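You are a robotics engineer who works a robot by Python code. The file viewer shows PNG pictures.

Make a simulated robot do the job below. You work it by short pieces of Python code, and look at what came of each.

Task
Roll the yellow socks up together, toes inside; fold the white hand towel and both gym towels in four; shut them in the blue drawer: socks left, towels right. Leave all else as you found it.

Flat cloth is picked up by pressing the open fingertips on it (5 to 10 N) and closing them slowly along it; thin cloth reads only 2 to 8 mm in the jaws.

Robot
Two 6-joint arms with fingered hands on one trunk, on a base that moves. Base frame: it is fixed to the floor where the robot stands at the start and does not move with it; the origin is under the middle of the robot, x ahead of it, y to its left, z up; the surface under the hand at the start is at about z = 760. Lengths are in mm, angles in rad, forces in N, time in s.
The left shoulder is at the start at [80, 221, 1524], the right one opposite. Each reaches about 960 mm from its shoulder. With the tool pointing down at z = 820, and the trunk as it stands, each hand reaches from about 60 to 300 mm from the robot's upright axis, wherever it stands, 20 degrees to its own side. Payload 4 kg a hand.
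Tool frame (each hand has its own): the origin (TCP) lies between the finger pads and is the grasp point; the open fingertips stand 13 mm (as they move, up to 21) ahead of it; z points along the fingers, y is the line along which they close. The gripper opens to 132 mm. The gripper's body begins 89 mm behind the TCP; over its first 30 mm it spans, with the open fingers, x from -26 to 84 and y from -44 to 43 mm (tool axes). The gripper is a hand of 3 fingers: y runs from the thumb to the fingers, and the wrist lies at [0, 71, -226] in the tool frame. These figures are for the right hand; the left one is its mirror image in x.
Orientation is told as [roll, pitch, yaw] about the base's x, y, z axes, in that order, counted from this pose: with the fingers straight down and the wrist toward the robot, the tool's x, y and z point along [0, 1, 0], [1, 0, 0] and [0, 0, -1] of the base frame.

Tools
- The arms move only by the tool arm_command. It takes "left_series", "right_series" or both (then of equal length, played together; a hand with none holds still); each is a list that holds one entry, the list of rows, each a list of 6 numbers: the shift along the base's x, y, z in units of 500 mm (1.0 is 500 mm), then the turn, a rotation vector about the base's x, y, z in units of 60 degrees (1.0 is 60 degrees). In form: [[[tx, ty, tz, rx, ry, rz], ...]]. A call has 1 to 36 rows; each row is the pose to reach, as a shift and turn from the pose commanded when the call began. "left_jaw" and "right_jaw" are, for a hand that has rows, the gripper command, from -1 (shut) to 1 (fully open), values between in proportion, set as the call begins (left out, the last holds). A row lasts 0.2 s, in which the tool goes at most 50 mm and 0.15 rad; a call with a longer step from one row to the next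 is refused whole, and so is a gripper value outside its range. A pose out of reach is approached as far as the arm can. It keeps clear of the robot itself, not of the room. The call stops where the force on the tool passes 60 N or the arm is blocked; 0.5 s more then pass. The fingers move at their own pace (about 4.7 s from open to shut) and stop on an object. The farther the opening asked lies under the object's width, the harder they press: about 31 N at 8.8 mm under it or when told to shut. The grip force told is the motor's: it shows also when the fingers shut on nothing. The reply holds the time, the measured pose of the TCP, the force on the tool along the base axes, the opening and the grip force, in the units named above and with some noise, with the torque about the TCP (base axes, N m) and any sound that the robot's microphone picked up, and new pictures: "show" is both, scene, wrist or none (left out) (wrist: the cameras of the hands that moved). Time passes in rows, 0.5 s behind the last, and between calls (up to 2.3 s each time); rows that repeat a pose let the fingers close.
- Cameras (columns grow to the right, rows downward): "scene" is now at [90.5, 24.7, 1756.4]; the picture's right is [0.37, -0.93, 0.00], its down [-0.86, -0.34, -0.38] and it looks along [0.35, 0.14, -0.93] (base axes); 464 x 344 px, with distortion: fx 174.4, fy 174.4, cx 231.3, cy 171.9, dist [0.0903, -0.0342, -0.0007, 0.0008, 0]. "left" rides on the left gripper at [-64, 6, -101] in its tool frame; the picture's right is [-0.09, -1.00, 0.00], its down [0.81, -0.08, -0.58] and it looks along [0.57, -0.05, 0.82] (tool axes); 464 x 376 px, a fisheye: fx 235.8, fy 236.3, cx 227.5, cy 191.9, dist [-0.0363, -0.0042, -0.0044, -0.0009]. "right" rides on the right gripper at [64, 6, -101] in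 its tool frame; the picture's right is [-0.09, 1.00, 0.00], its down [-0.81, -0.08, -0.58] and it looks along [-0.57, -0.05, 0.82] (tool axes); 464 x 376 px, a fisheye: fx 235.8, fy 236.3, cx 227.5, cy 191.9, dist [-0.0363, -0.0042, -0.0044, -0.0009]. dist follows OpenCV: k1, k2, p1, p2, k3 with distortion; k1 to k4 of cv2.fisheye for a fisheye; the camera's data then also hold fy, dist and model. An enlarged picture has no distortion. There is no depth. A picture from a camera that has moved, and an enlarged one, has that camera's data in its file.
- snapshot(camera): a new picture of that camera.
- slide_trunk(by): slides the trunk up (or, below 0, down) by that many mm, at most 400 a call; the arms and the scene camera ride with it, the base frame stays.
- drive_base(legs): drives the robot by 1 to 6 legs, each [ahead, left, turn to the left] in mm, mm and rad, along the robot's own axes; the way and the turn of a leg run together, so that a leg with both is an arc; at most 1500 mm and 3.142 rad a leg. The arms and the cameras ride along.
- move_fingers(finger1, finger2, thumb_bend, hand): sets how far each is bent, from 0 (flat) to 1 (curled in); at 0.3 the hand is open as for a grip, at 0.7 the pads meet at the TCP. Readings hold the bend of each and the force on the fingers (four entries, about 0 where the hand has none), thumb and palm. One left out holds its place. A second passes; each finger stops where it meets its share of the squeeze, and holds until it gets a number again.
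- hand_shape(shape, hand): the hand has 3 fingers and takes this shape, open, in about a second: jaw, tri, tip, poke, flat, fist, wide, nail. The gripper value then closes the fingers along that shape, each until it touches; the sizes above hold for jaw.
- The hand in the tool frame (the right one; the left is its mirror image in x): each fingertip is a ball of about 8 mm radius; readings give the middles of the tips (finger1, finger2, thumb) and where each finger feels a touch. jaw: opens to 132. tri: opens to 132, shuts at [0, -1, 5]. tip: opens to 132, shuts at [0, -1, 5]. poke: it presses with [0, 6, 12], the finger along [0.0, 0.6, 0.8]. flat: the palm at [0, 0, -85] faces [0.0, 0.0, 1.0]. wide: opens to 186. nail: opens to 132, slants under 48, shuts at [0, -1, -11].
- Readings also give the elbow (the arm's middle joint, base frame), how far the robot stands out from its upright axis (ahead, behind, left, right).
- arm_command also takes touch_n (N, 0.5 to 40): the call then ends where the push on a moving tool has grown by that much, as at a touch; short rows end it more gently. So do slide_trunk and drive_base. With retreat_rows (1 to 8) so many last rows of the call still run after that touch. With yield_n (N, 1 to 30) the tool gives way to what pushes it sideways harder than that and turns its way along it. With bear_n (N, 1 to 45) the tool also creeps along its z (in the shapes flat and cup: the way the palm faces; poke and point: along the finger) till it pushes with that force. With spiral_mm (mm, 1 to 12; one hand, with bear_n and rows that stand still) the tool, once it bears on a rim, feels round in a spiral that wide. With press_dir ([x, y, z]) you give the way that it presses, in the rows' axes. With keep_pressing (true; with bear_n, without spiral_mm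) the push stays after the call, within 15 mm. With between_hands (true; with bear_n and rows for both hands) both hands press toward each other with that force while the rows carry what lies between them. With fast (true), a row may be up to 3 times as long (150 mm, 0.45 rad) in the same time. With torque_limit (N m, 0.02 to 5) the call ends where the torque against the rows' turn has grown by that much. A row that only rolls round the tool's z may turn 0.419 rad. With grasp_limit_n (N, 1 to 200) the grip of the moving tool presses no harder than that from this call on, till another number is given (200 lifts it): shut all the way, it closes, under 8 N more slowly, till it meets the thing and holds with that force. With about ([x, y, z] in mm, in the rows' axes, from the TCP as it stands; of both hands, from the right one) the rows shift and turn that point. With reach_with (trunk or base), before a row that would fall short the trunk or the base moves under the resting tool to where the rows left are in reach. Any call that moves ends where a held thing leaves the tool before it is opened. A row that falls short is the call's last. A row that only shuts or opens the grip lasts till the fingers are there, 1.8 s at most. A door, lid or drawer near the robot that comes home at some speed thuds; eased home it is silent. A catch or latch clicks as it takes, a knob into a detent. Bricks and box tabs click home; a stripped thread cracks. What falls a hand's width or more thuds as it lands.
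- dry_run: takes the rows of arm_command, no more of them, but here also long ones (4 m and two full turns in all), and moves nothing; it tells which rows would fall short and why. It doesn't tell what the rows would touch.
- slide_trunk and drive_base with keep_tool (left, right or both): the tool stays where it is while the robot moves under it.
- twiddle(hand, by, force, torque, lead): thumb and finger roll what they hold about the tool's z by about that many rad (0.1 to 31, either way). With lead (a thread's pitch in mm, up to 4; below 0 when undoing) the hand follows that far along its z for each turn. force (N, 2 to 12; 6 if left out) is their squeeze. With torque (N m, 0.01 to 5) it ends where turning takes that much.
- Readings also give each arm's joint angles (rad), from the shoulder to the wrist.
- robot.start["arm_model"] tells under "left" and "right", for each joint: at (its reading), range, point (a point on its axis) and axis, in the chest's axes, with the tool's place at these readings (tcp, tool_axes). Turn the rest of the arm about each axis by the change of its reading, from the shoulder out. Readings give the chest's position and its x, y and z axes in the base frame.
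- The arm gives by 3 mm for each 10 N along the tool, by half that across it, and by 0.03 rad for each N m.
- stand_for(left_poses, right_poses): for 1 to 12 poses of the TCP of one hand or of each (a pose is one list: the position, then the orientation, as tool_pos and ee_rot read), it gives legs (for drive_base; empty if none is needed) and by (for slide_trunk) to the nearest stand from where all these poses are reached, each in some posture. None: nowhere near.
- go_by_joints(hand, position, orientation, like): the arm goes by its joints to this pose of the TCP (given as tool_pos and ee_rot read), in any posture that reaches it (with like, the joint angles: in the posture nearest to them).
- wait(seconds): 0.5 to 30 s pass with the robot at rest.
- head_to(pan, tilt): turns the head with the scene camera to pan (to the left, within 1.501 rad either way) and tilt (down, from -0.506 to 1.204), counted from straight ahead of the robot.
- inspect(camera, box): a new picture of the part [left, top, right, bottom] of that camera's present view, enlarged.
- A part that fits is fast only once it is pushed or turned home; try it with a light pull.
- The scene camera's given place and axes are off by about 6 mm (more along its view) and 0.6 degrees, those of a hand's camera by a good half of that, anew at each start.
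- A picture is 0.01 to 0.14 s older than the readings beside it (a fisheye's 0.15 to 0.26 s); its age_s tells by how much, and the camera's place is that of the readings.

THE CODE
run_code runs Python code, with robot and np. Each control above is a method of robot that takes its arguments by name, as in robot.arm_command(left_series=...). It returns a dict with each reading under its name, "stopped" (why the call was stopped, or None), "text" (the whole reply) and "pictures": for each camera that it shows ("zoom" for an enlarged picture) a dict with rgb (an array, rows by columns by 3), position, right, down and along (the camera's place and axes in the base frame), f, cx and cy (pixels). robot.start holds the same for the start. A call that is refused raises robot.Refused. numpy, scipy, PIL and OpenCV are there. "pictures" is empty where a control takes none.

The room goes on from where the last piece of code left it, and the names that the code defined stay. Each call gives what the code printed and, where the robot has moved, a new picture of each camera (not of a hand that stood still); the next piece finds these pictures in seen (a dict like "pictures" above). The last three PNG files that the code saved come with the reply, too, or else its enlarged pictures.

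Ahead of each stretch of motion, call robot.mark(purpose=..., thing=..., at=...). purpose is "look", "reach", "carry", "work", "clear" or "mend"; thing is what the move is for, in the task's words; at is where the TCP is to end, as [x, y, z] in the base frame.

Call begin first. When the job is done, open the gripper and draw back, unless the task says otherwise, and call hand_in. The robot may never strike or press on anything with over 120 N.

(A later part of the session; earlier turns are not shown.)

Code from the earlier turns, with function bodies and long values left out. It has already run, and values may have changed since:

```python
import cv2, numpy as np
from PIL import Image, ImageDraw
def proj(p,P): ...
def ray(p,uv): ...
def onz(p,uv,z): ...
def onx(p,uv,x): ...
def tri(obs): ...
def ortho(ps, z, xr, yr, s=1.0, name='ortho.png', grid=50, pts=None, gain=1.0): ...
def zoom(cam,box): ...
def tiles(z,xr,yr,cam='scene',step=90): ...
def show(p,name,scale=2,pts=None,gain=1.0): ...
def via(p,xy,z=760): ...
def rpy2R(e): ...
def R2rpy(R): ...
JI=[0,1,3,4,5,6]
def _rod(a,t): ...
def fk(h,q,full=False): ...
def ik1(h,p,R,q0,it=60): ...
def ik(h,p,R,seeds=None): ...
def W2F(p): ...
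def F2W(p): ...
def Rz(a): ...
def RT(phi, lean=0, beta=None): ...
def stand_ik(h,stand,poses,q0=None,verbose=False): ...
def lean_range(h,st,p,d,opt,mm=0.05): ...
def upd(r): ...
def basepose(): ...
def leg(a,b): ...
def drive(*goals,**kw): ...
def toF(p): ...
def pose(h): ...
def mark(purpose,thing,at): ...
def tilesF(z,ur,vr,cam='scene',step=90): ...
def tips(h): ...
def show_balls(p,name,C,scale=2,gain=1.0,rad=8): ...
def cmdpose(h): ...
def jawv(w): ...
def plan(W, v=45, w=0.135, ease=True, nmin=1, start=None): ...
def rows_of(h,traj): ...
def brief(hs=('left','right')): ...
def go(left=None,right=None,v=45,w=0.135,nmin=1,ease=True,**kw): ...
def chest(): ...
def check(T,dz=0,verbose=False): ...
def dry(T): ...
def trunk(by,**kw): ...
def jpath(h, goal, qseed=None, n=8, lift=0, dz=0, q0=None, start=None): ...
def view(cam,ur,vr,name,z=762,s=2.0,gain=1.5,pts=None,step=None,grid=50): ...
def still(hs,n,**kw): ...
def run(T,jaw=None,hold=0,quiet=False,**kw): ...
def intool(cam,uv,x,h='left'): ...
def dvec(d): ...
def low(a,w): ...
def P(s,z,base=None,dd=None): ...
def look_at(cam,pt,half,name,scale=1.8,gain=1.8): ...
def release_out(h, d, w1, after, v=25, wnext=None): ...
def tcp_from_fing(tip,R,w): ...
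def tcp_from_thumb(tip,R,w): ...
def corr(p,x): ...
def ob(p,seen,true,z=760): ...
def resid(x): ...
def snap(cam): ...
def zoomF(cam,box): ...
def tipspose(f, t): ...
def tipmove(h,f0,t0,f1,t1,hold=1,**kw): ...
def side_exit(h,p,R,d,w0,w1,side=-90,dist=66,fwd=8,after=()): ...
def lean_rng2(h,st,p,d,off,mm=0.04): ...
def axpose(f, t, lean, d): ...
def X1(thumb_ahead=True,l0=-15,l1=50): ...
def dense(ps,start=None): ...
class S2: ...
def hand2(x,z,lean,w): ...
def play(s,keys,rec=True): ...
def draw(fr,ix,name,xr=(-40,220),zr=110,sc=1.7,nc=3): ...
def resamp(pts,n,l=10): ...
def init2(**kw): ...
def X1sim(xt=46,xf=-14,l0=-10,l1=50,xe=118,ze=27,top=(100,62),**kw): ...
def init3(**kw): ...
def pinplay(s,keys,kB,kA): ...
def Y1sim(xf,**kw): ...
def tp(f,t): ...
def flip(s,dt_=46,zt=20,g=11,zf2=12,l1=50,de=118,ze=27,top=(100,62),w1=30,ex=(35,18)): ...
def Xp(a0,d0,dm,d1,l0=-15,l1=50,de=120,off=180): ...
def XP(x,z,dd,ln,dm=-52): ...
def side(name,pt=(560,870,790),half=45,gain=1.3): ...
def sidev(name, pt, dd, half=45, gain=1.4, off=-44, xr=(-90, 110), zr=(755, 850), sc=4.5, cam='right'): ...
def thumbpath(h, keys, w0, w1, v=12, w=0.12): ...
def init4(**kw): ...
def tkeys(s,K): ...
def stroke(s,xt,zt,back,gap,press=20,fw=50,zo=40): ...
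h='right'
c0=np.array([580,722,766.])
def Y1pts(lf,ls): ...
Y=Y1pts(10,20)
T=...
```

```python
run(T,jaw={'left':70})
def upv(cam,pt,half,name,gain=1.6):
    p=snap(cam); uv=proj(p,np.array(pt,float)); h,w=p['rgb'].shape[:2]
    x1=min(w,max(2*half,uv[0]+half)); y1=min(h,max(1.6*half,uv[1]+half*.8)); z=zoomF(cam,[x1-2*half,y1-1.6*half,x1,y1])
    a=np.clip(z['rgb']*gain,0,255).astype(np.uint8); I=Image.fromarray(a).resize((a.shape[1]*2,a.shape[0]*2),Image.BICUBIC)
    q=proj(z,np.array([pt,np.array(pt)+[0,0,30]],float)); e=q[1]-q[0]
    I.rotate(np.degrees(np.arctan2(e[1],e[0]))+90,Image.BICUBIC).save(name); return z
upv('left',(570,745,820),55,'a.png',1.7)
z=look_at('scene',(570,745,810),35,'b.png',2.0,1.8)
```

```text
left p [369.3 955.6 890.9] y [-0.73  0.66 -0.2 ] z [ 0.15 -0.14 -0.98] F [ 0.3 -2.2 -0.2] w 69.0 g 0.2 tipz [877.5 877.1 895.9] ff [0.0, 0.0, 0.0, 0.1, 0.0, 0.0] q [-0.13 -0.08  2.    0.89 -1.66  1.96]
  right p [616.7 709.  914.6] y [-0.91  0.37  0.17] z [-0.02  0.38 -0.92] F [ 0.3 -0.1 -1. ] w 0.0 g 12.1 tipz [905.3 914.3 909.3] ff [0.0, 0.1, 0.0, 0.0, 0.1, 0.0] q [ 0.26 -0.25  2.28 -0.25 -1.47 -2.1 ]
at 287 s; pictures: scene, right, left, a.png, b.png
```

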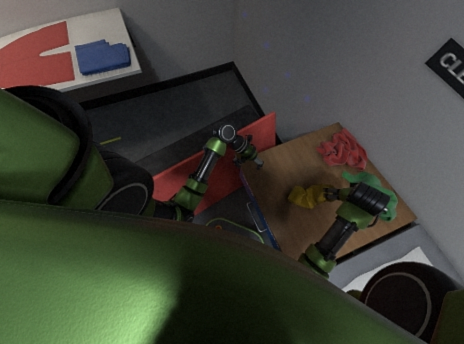

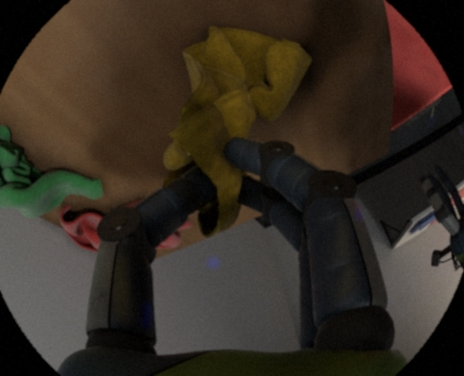

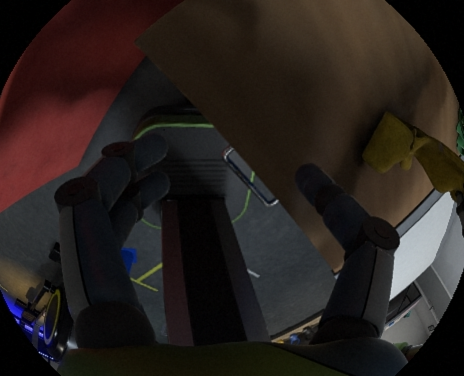

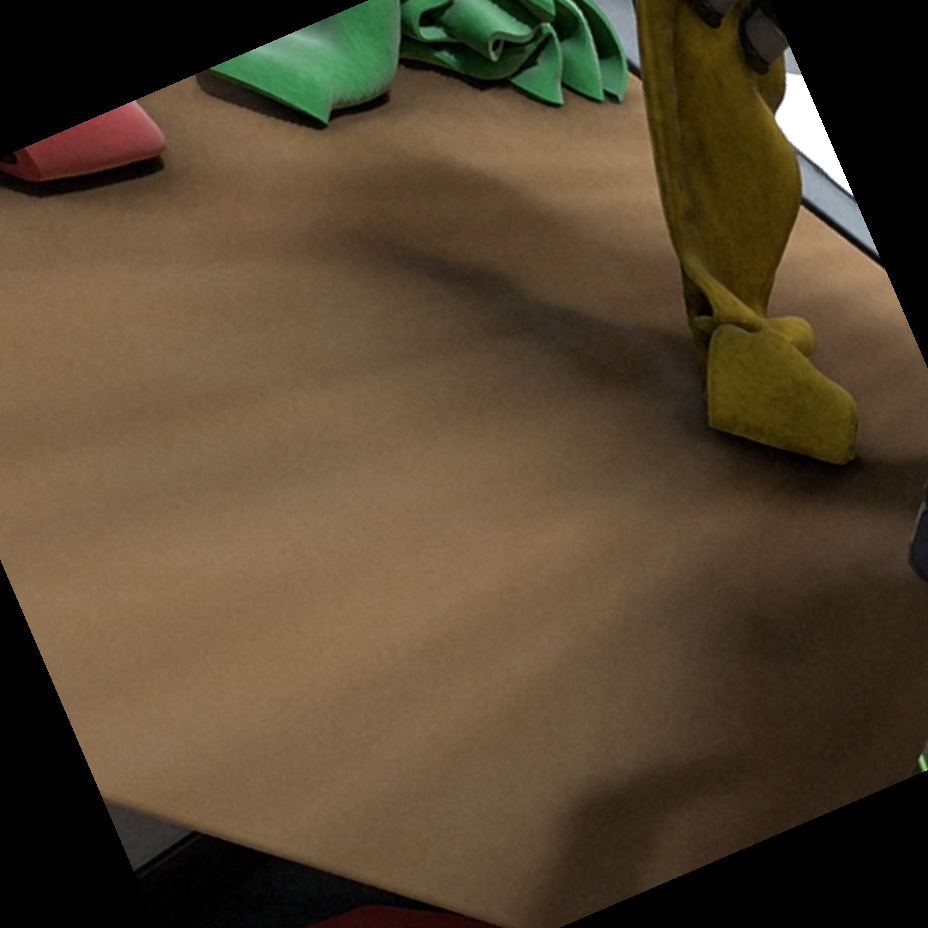

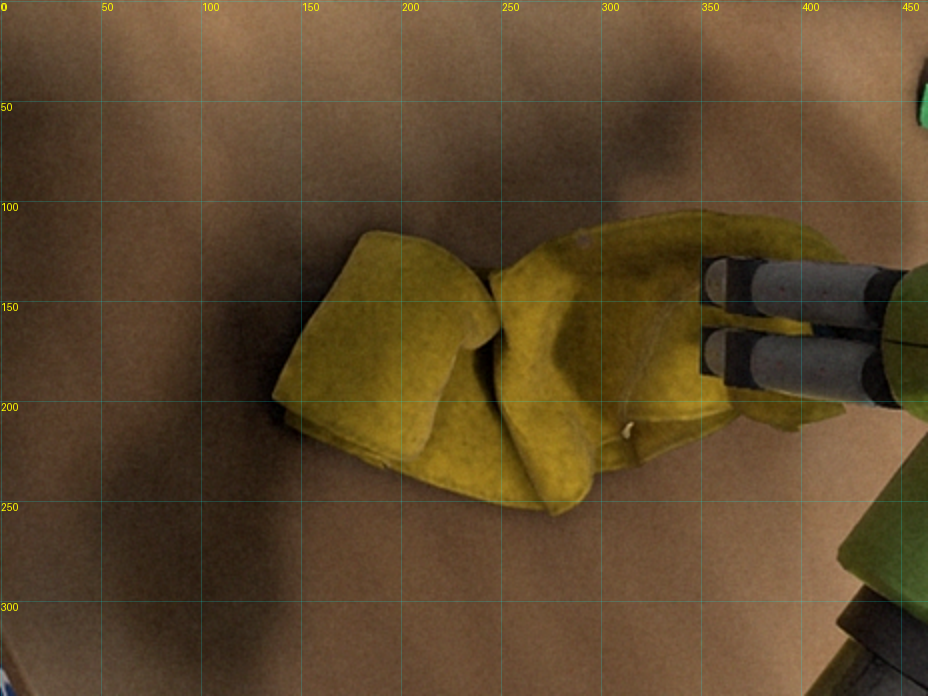

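```python
T=plan({'right':[((572,770,918),Y[2][1]),((545,835,868),Y[3][1])]},v=30); check(T)
run(T)
upv('left',(560,770,800),45,'a.png',1.9)
z=look_at('scene',(560,765,790),30,'b.png',2.0,1.9)
p=snap('right'); show(p,'c.png',2,gain=1.9,pts=tips('right'))
```

```text
check right rows 7 margin 0.23 at 6 err 0.000 maxdq 0.16 q end [-0.34 -0.12  2.02 -0.63 -1.78 -1.22]
  right p [544.4 836.  869.1] y [-0.68  0.71  0.17] z [ 0.14  0.35 -0.93] F [-0.2 -0.1 -1.3] w 0.0 g 12.2 tipz [859.8 868.7 863.9] ff [0.0, 0.1, 0.0, 0.0, 0.0, 0.0] q [-0.34 -0.13  2.04 -0.63 -1.78 -1.22]
at 293 s; pictures: scene, right, a.png, b.png, c.png
```

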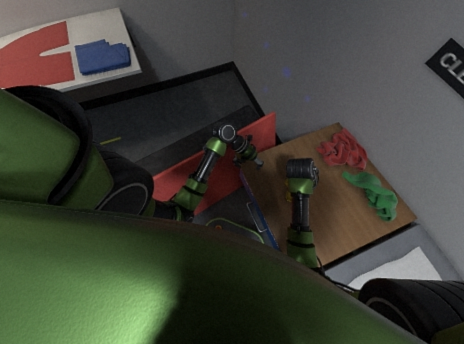

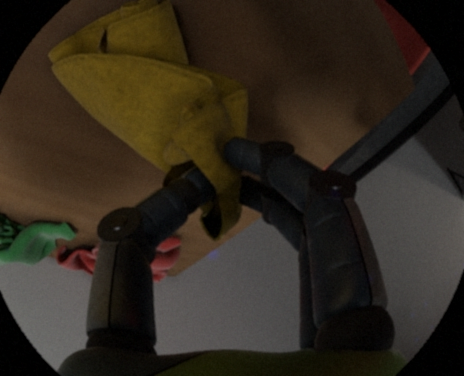

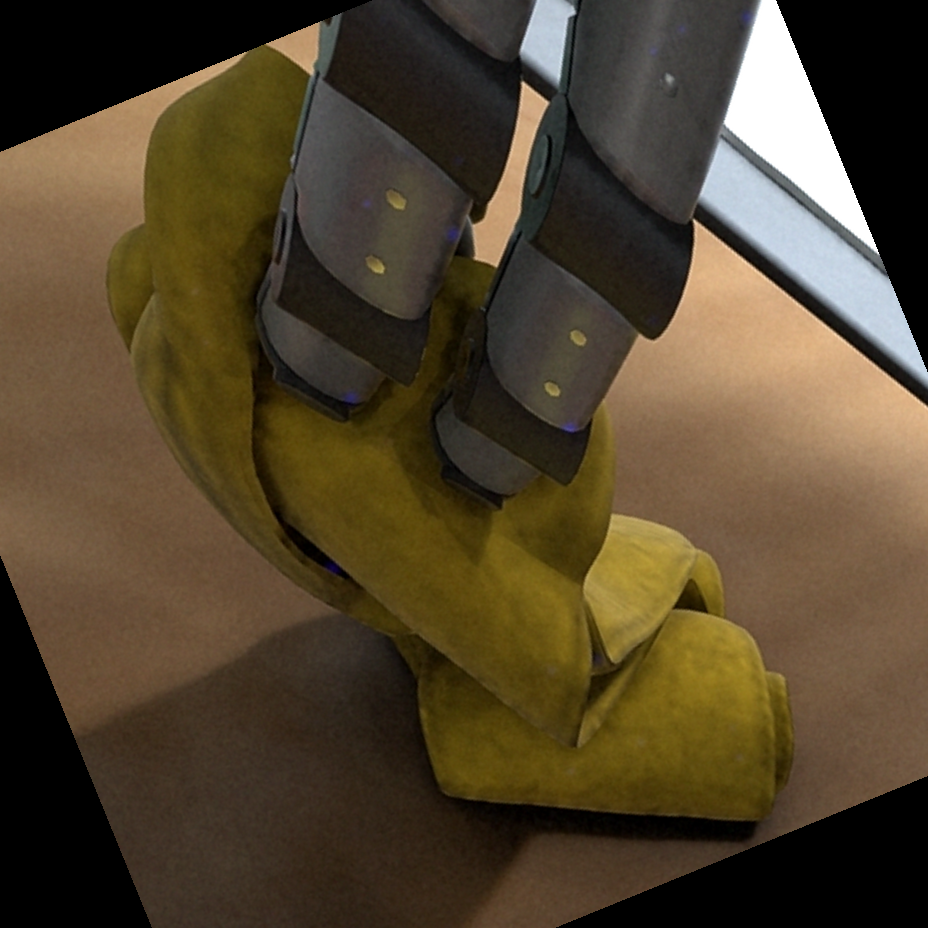

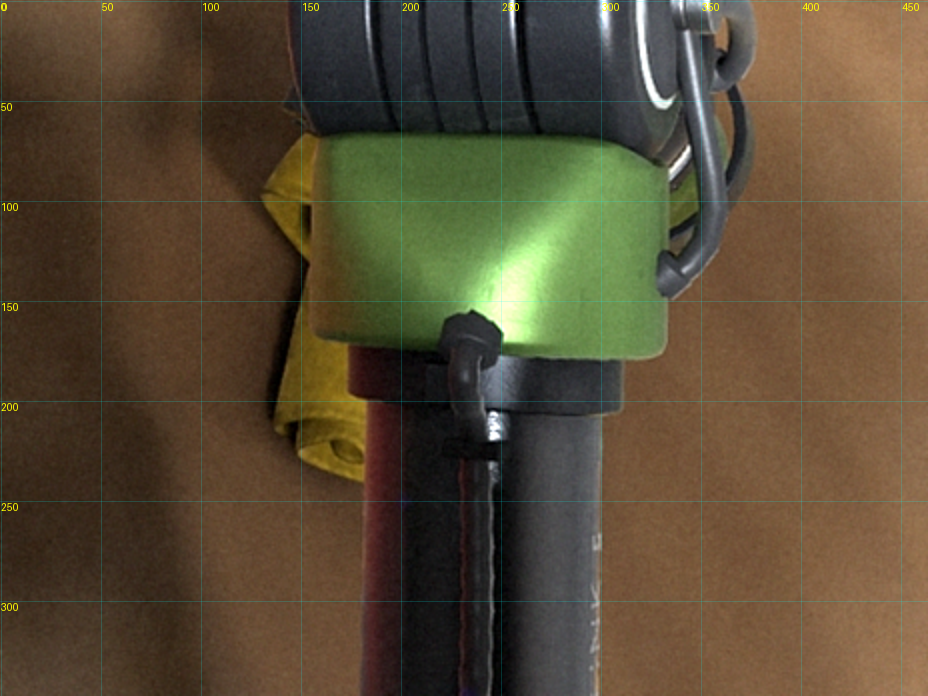

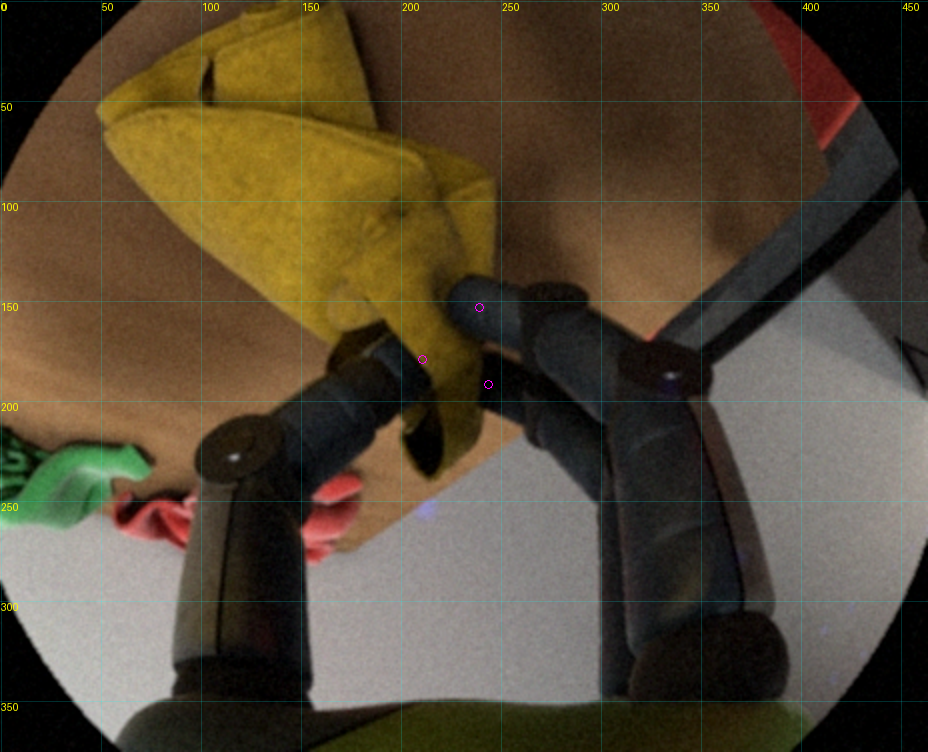

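```python
view('right',(460,680),(660,900),'a.png',z=778,s=3.8,gain=2.0)
view('left',(460,680),(660,900),'b.png',z=768,s=3.8,gain=2.0)
```

```text
at 295 s; pictures: a.png, b.png
```

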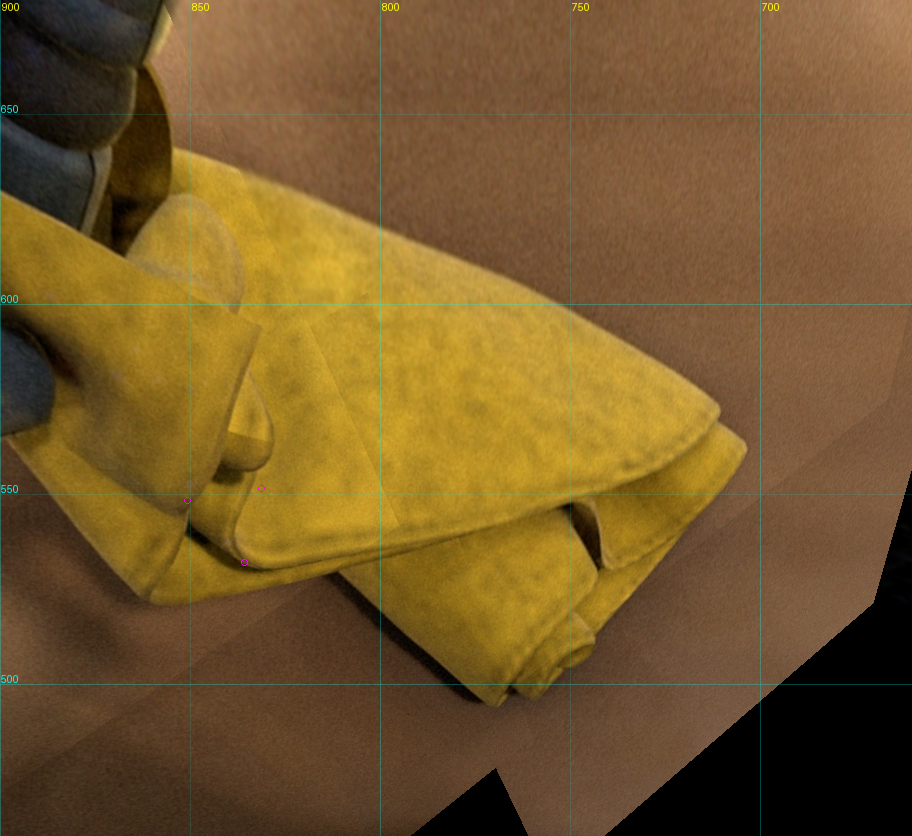

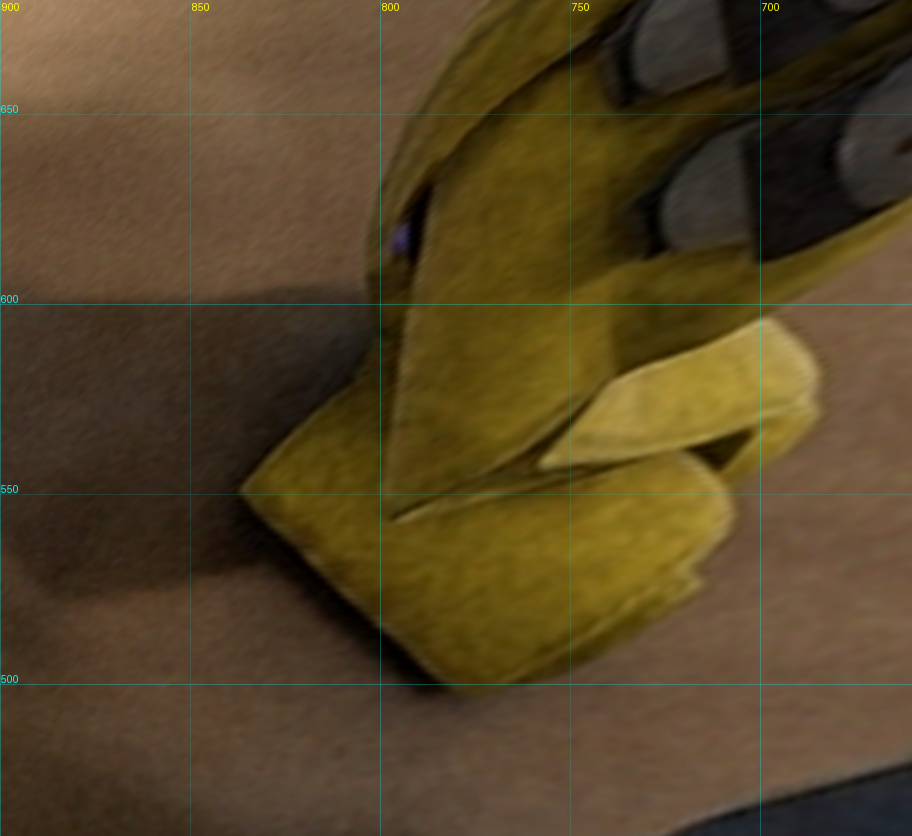

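```python
def RR_(phi,lf,ls):
    v=lf*dvec(phi-180)+ls*dvec(phi+90); return RT(phi,np.linalg.norm(v),np.degrees(np.arctan2(v[1],v[0])))
T=plan({'right':[((508,835,838),RR_(134,8,20)),((494,850,795),RR_(134,4,20))]},v=18); check(T)
run(T)
upv('left',(540,790,785),45,'a.png',1.9)
view('right',(440,660),(680,920),'b.png',z=778,s=3.8,gain=2.0)
p=snap('right'); show(p,'c.png',2,gain=1.9,pts=tips('right'))
```

```text
check right rows 7 margin 0.23 at 0 err 0.000 maxdq 0.06 q end [-0.56 -0.13  1.8  -0.71 -1.75 -0.97]
  right p [493.1 850.8 796.6] y [-0.7   0.71  0.07] z [ 0.2   0.29 -0.94] F [-0.7  0.4 -0.9] w 0.0 g 11.7 tipz [786.5 795.4 792.3] ff [0.0, 0.1, 0.0, 0.1, 0.0, 0.0] q [-0.56 -0.14  1.82 -0.71 -1.75 -0.96]
at 299 s; pictures: scene, right, a.png, b.png, c.png
```

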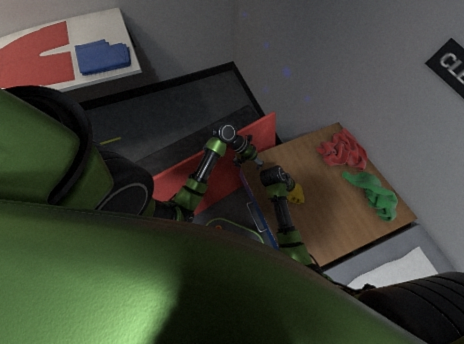

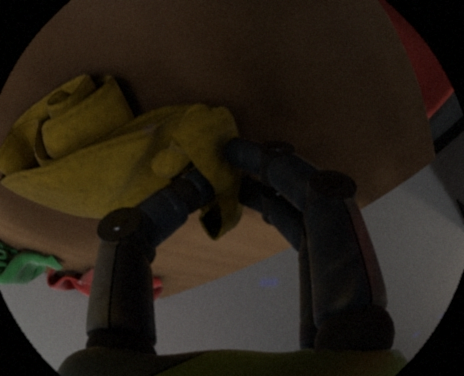

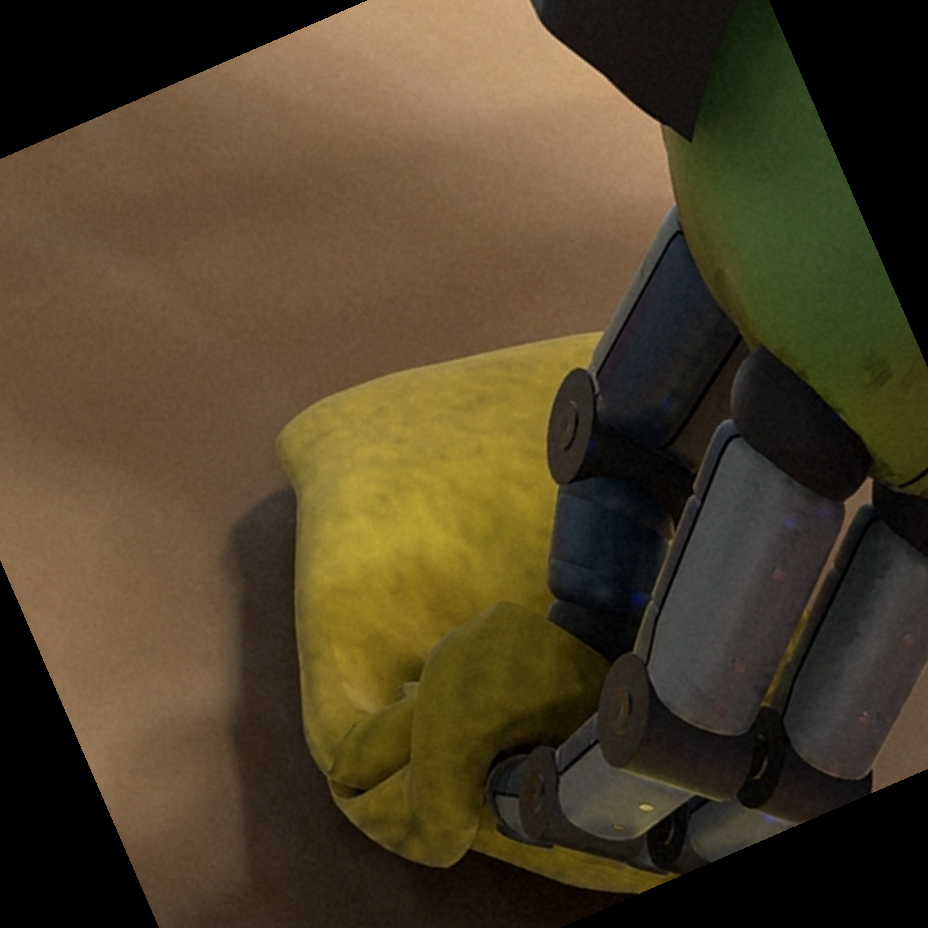

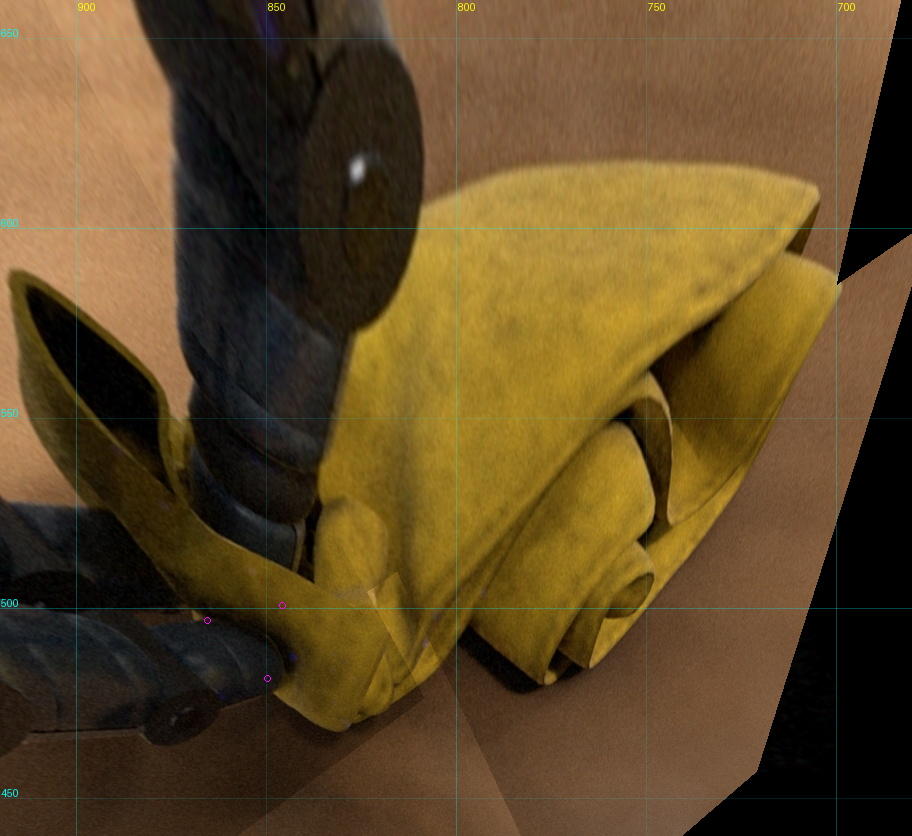

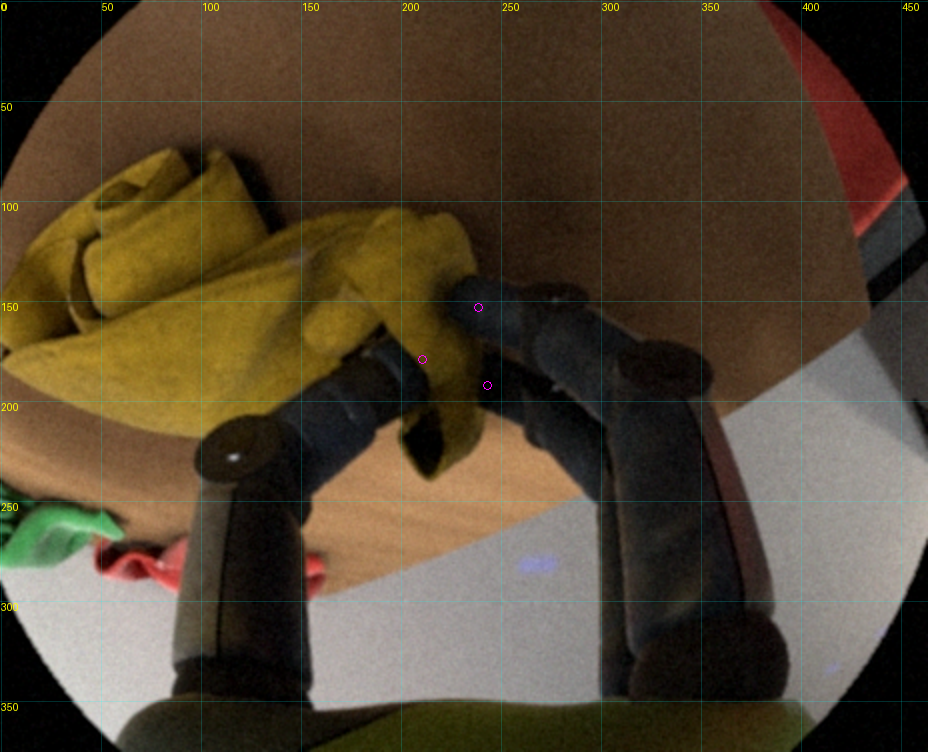

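```python
mark('clear','yellow socks (cuffs)',(470,570,860))
p,R=cmdpose('right'); bk=dvec(134)
run({'right':[(p+bk*4.2*(i+1)+[0,0,-1.0*min(i+1,4)],R) for i in range(6)]},jaw={'right':32},quiet=True)
p,R=cmdpose('right')
T=plan({'right':[(p+bk*14+[0,0,10],R),(p+bk*14+[0,0,55],R),((480,720,880),RR_(138,0,10)),((475,575,858),RT(140))]},v=40); check(T)
run(T)
view('scene',(400,660),(660,940),'a.png',z=778,s=3.2,gain=1.7)
upv('right',(540,780,785),50,'b.png',1.6)
upv('left',(530,800,785),45,'c.png',1.7)
```

```text
check right rows 11 margin 0.02 at 3 err 0.000 maxdq 0.13 q end [-0.07 -0.65  2.37 -0.7  -1.68 -1.68]
  right p [473.9 576.1 860.1] y [-0.77  0.64  0.  ] z [-0.  0. -1.] F [ 0.5  0.6 -0.2] w 32.6 g 0.1 tipz [854.9 854.8 856.1] ff [0.0, 0.1, 0.1, 0.1, 0.0, 0.0] q [-0.06 -0.66  2.38 -0.7  -1.68 -1.68]
at 304 s; pictures: scene, right, a.png, b.png, c.png
```

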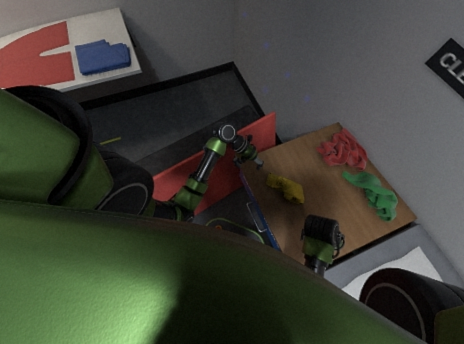

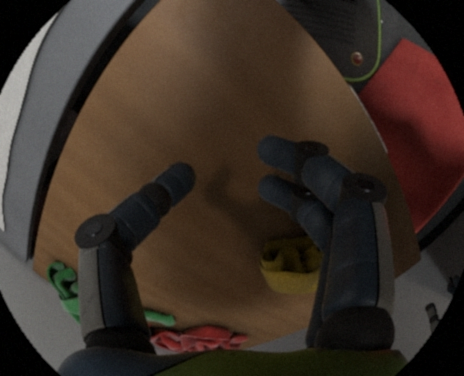

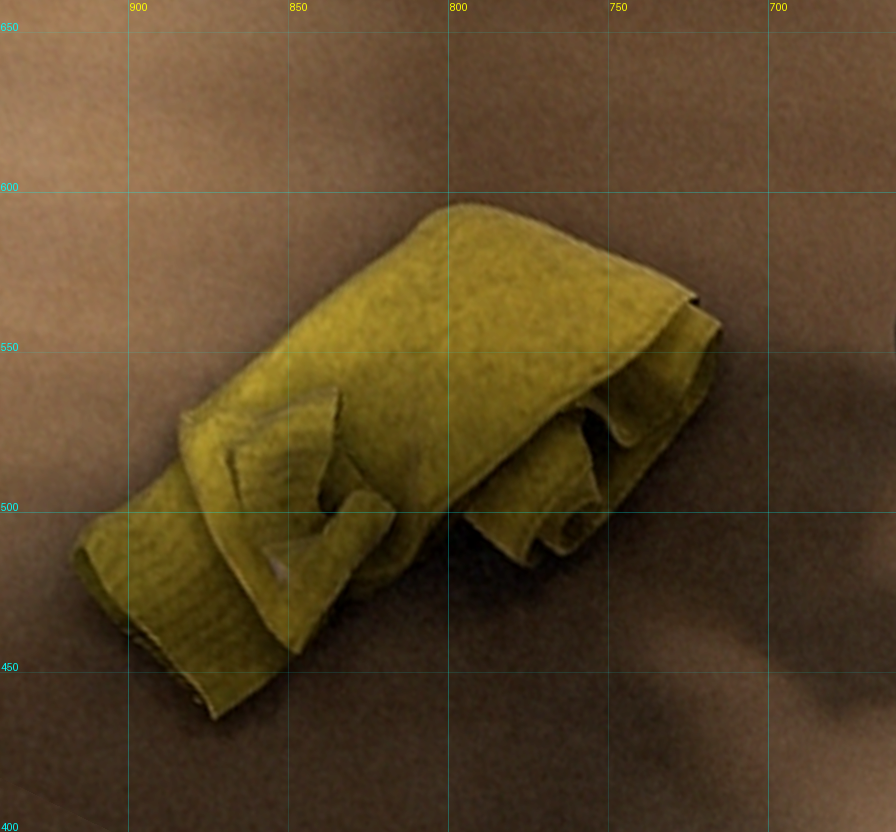

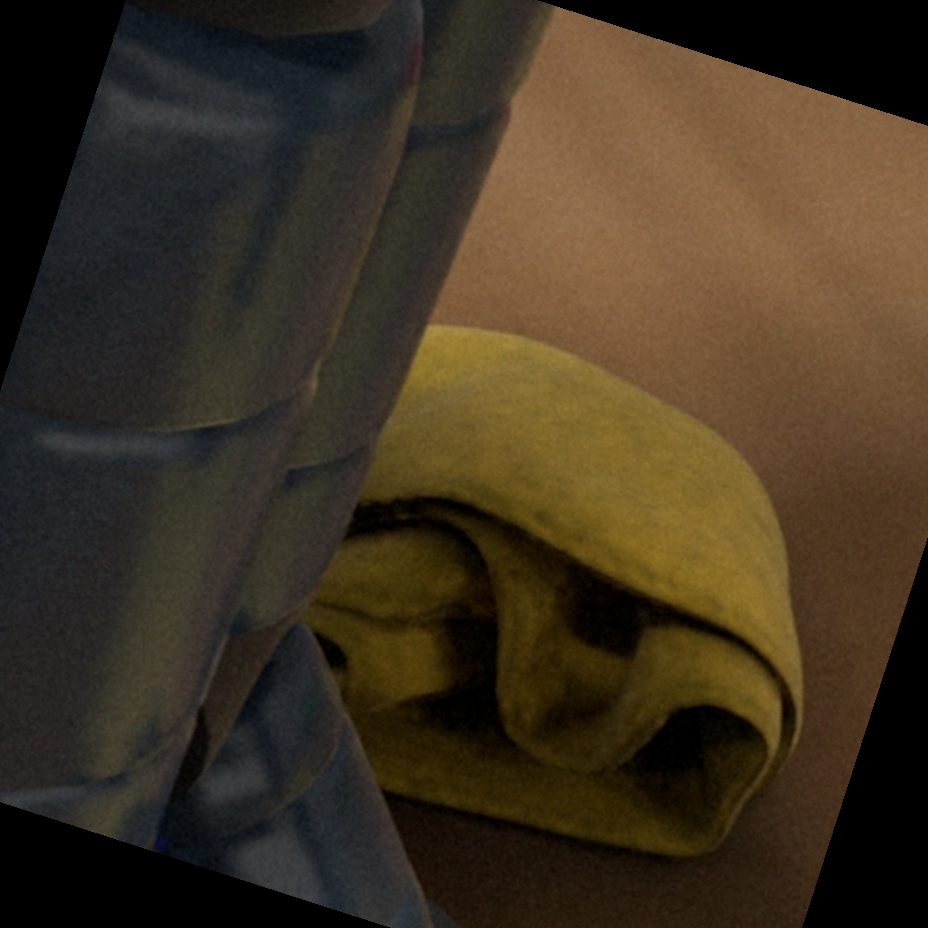

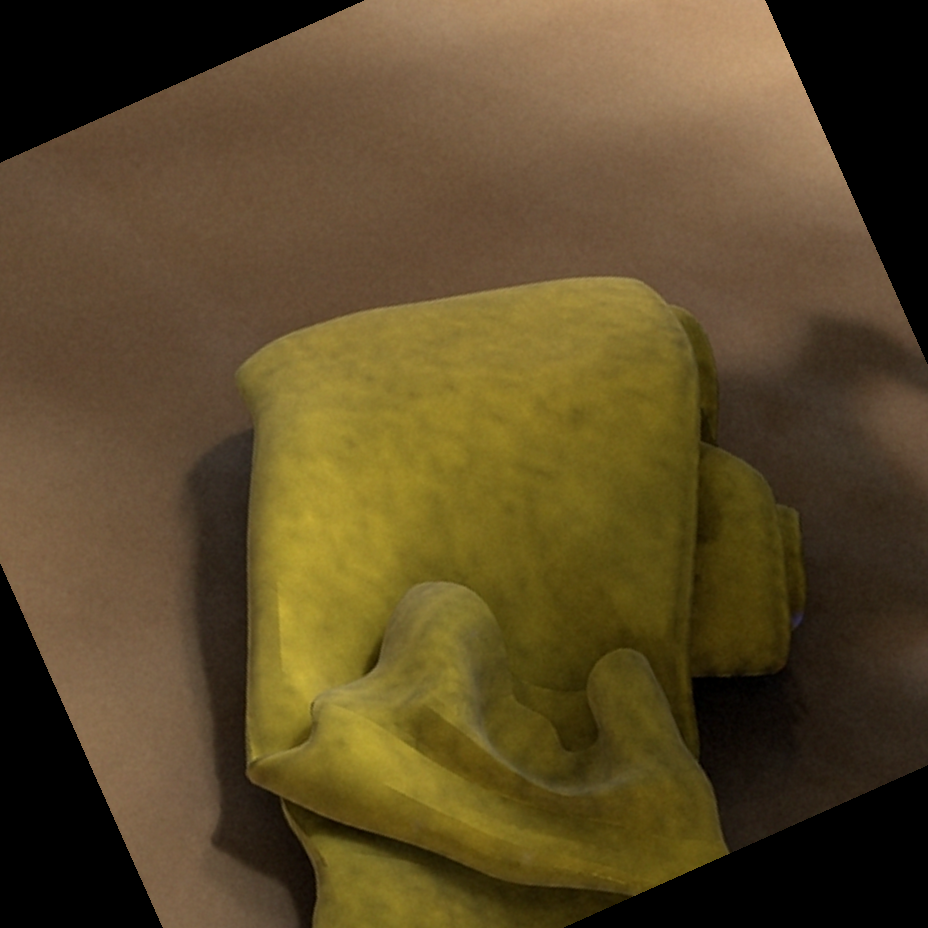

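```python
d=-43; p0=np.array([517,812,0.])   # origin: rear of the core on the middle line
(pp,RR),w0=tipspose(P(-2,835),P(109,828)); print(w0)
mark('reach','yellow socks (the bundle)',pp)
T=plan({'left':[((480,855,870),RT(137,-2,-43)),(pp,RR)]},v=45,nmin=6); check(T)
run(T,jaw={'left':w0})
p=snap('left'); show(p,'a.png',2,gain=1.8,pts=tips('left'))
ps=view('left',(430,650),(690,930),'b.png',z=795,s=3.8,gain=1.8)
```

```text
95.2205017071943
 check left rows 7 margin 0.39 at 0 err 0.000 maxdq 0.15 q end [-0.8   0.34  1.38  0.44 -1.26  2.36]
  left p [555.4 775.1 836.7] y [-0.73  0.68  0.07] z [-0.05  0.05 -1.  ] F [-0.3 -1.1 -0.3] w 94.4 g 0.1 tipz [835.3 835.4 828.3] ff [0.0, 0.0, 0.0, 0.0, 0.0, 0.0] q [-0.81  0.33  1.4   0.43 -1.26  2.38]
at 306 s; pictures: scene, left, a.png, b.png
```

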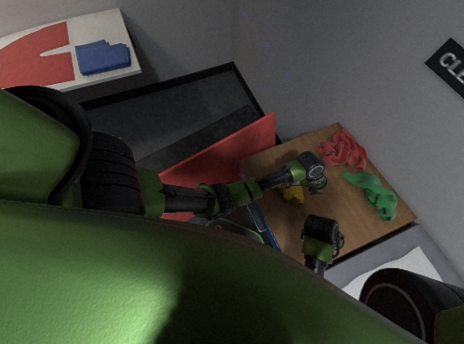

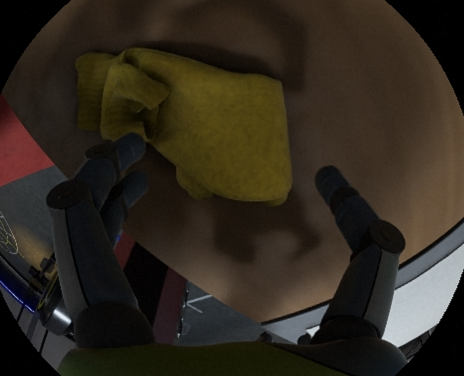

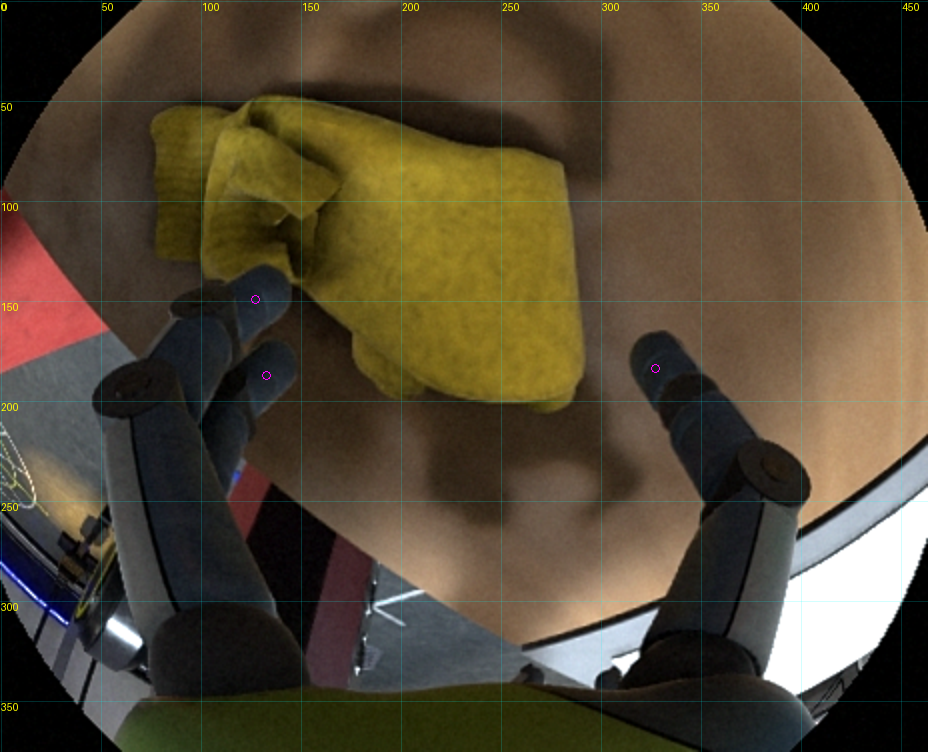

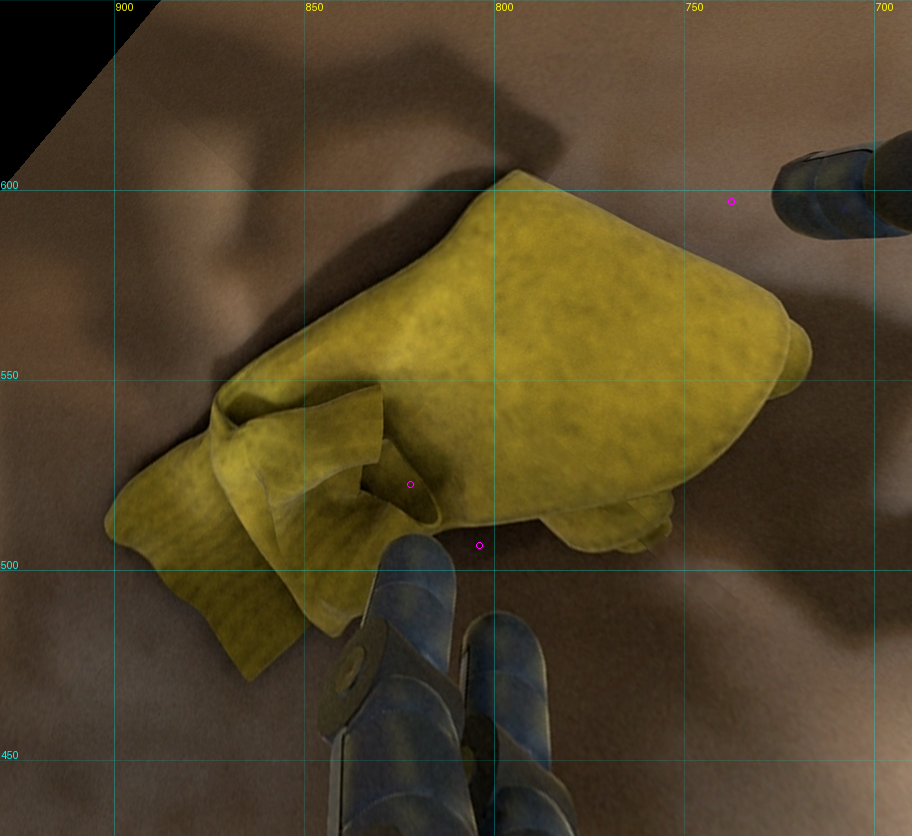

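```python
d=-45; p0=np.array([521,814,0.])
a,_=tipspose(P(16,810),P(119,800)); b,_=tipspose(P(7,792),P(110,784)); c_,w0=tipspose(P(0,779),P(103,775)); print(w0)
mark('reach','yellow socks (the bundle)',c_[0])
go(left=[a,b,c_],v=12,jaw={'left':w0},hold=1)
mark('work','yellow socks (roll up)',P(28,782))
tipmove('left',P(0,779),P(103,775),P(6,779),P(56,776),grasp_limit_n=6)
p=snap('left'); show(p,'a.png',2,gain=1.8,pts=tips('left'))
upv('right',(540,790,790),45,'b.png',1.7)
z=look_at('scene',(540,795,790),28,'c.png',2.0,1.9)
```

```text
87.07764064044154
  left p [556.5 777.1 782.9] y [-0.71  0.71  0.04] z [-0.03  0.03 -1.  ] F [ 0.2 -0.9  0.4] w 88.1 g 0.1 tipz [778.8 780.9 776.4] ff [0.0, 0.0, 0.0, 0.0, 0.1, 0.1] q [-0.8   0.34  1.24  0.5  -1.12  2.25]
  left p [542.7 791.4 783.5] y [-0.71  0.7   0.06] z [-0.05  0.04 -1.  ] F [ 0.1 -1.4  0.3] w 28.6 g 0.9 tipz [780.1 780.4 777.5] ff [0.1, 0.0, 0.0, 0.0, 0.0, 0.0] q [-0.77  0.3   1.29  0.48 -1.16  2.24]
at 310 s; pictures: scene, left, a.png, b.png, c.png
```

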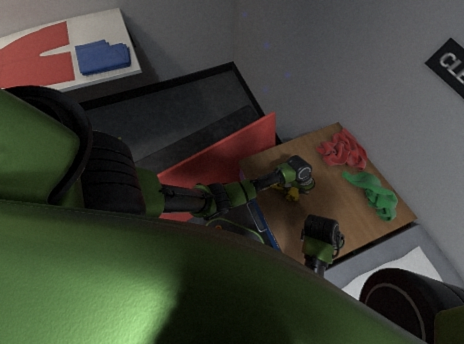

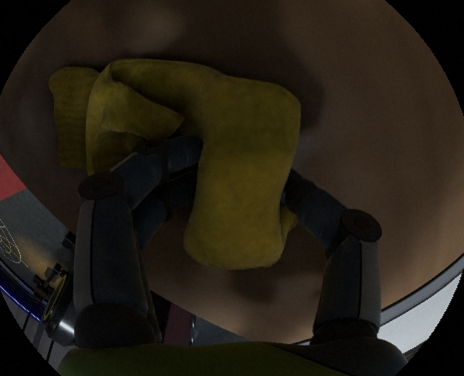

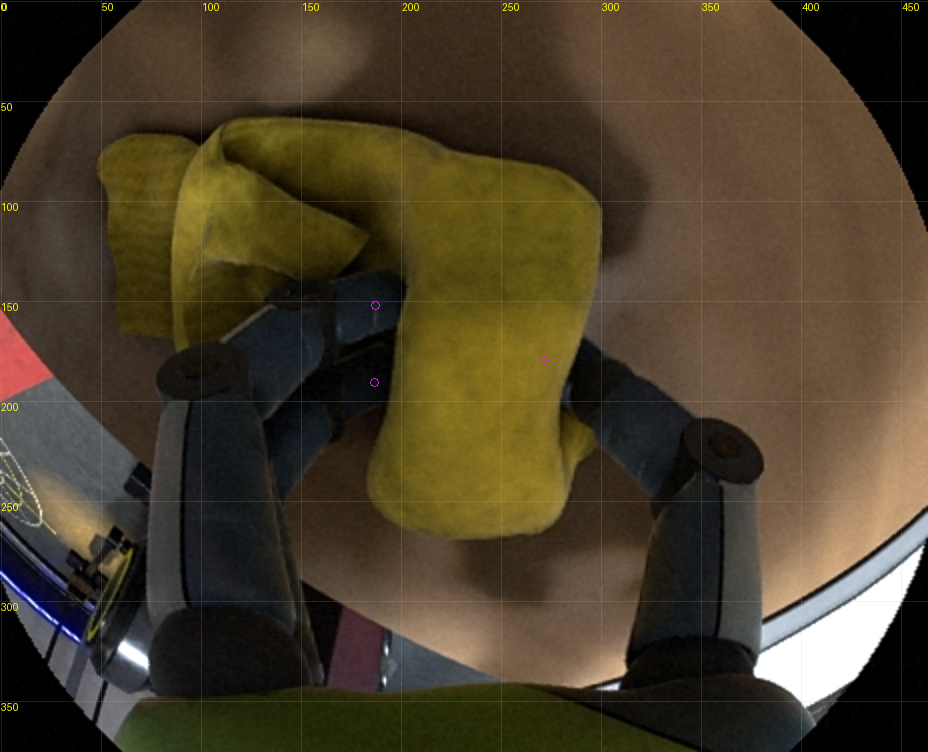

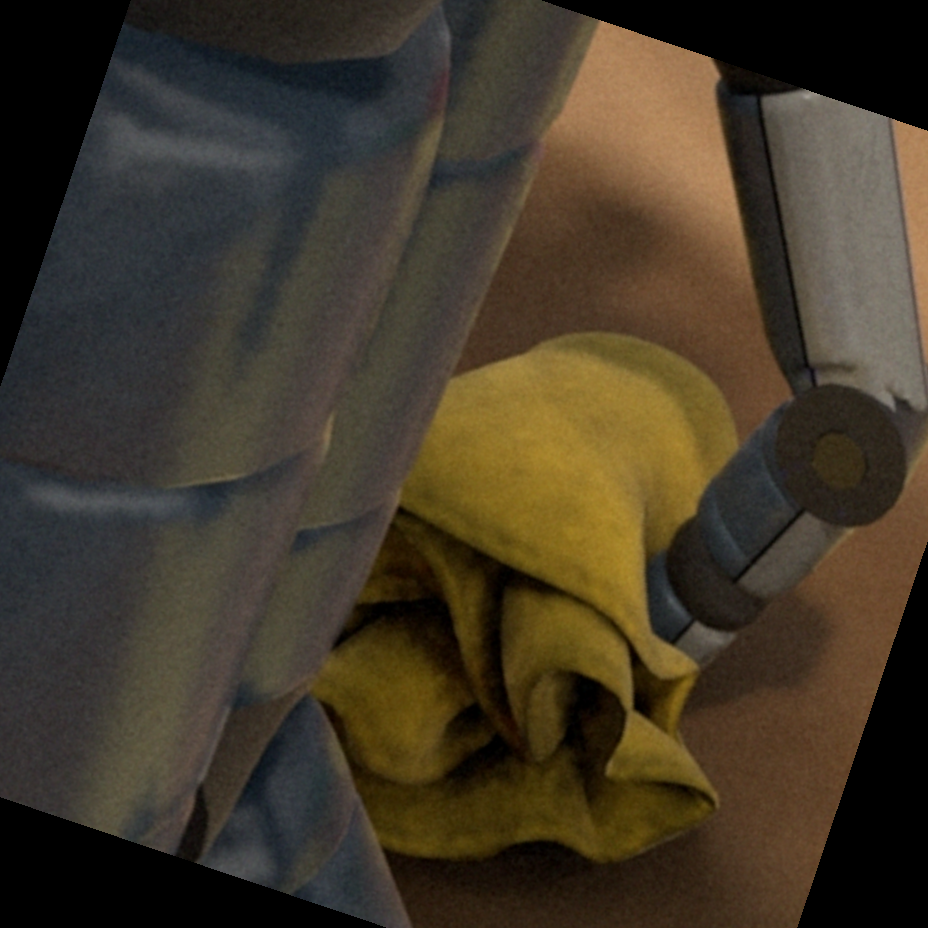

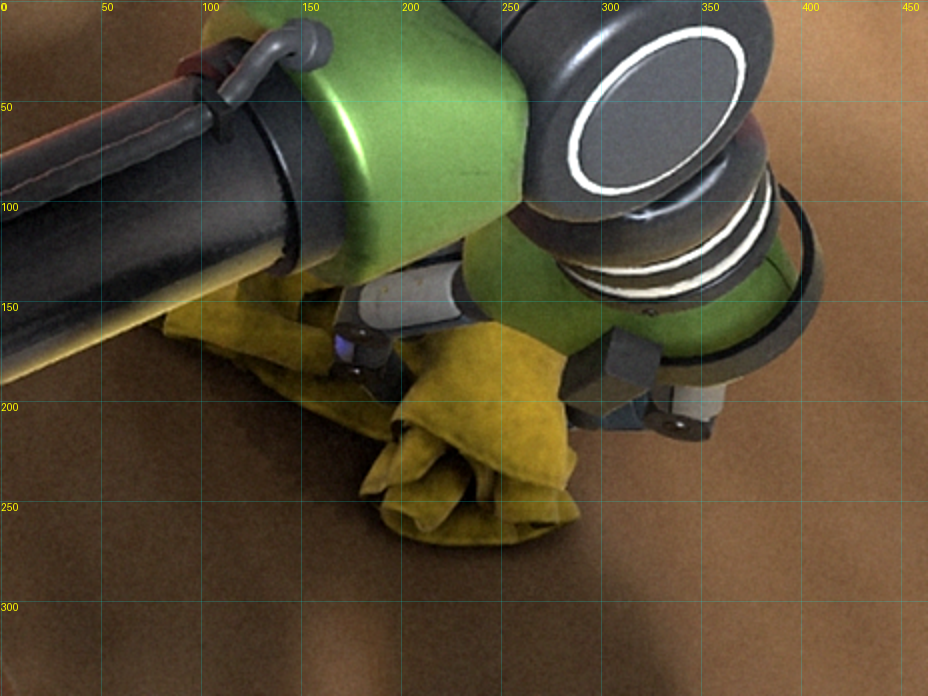

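```python
still(['left'],3,jaw={'left':8},grasp_limit_n=4)
T=plan({'left':[(P(36,812),RT(135,4,d)),(P(52,852),RT(135,4,d)),(P(62,878),RT(135,4,d))]},v=22); check(T)
run(T)
upv('right',P(55,840),55,'b.png',1.7)
z=look_at('scene',P(55,840),32,'c.png',2.0,1.9)
p=snap('left'); show(p,'a.png',2,gain=1.8,pts=tips('left'))
```

```text
note: ['left_mean force: [0.34, -1.23, 0.28]', 'right_mean force: [0.3, 0.63, -0.23]']
  left p [542.8 791.8 783. ] y [-0.71  0.7   0.06] z [-0.05  0.04 -1.  ] F [-0.1 -1.1  0.1] w 26.7 g 3.8 tipz [778.8 779.5 778.5] ff [0.0, 0.0, 0.0, 0.1, 0.0, 0.0] q [-0.77  0.3   1.29  0.48 -1.16  2.24]
 check left rows 6 margin 0.62 at 5 err 0.000 maxdq 0.05 q end [-0.81  0.38  1.45  0.43 -1.37  2.39]
  left p [564.3 769.9 878.7] y [-0.71  0.7   0.07] z [-0.05  0.05 -1.  ] F [-0.3 -0.9 -1. ] w 25.3 g 3.8 tipz [875.7 875.1 873.9] ff [0.1, 0.0, 0.0, 0.1, 0.0, 0.0] q [-0.82  0.38  1.46  0.42 -1.37  2.4 ]
at 313 s; pictures: scene, left, b.png, c.png, a.png
```

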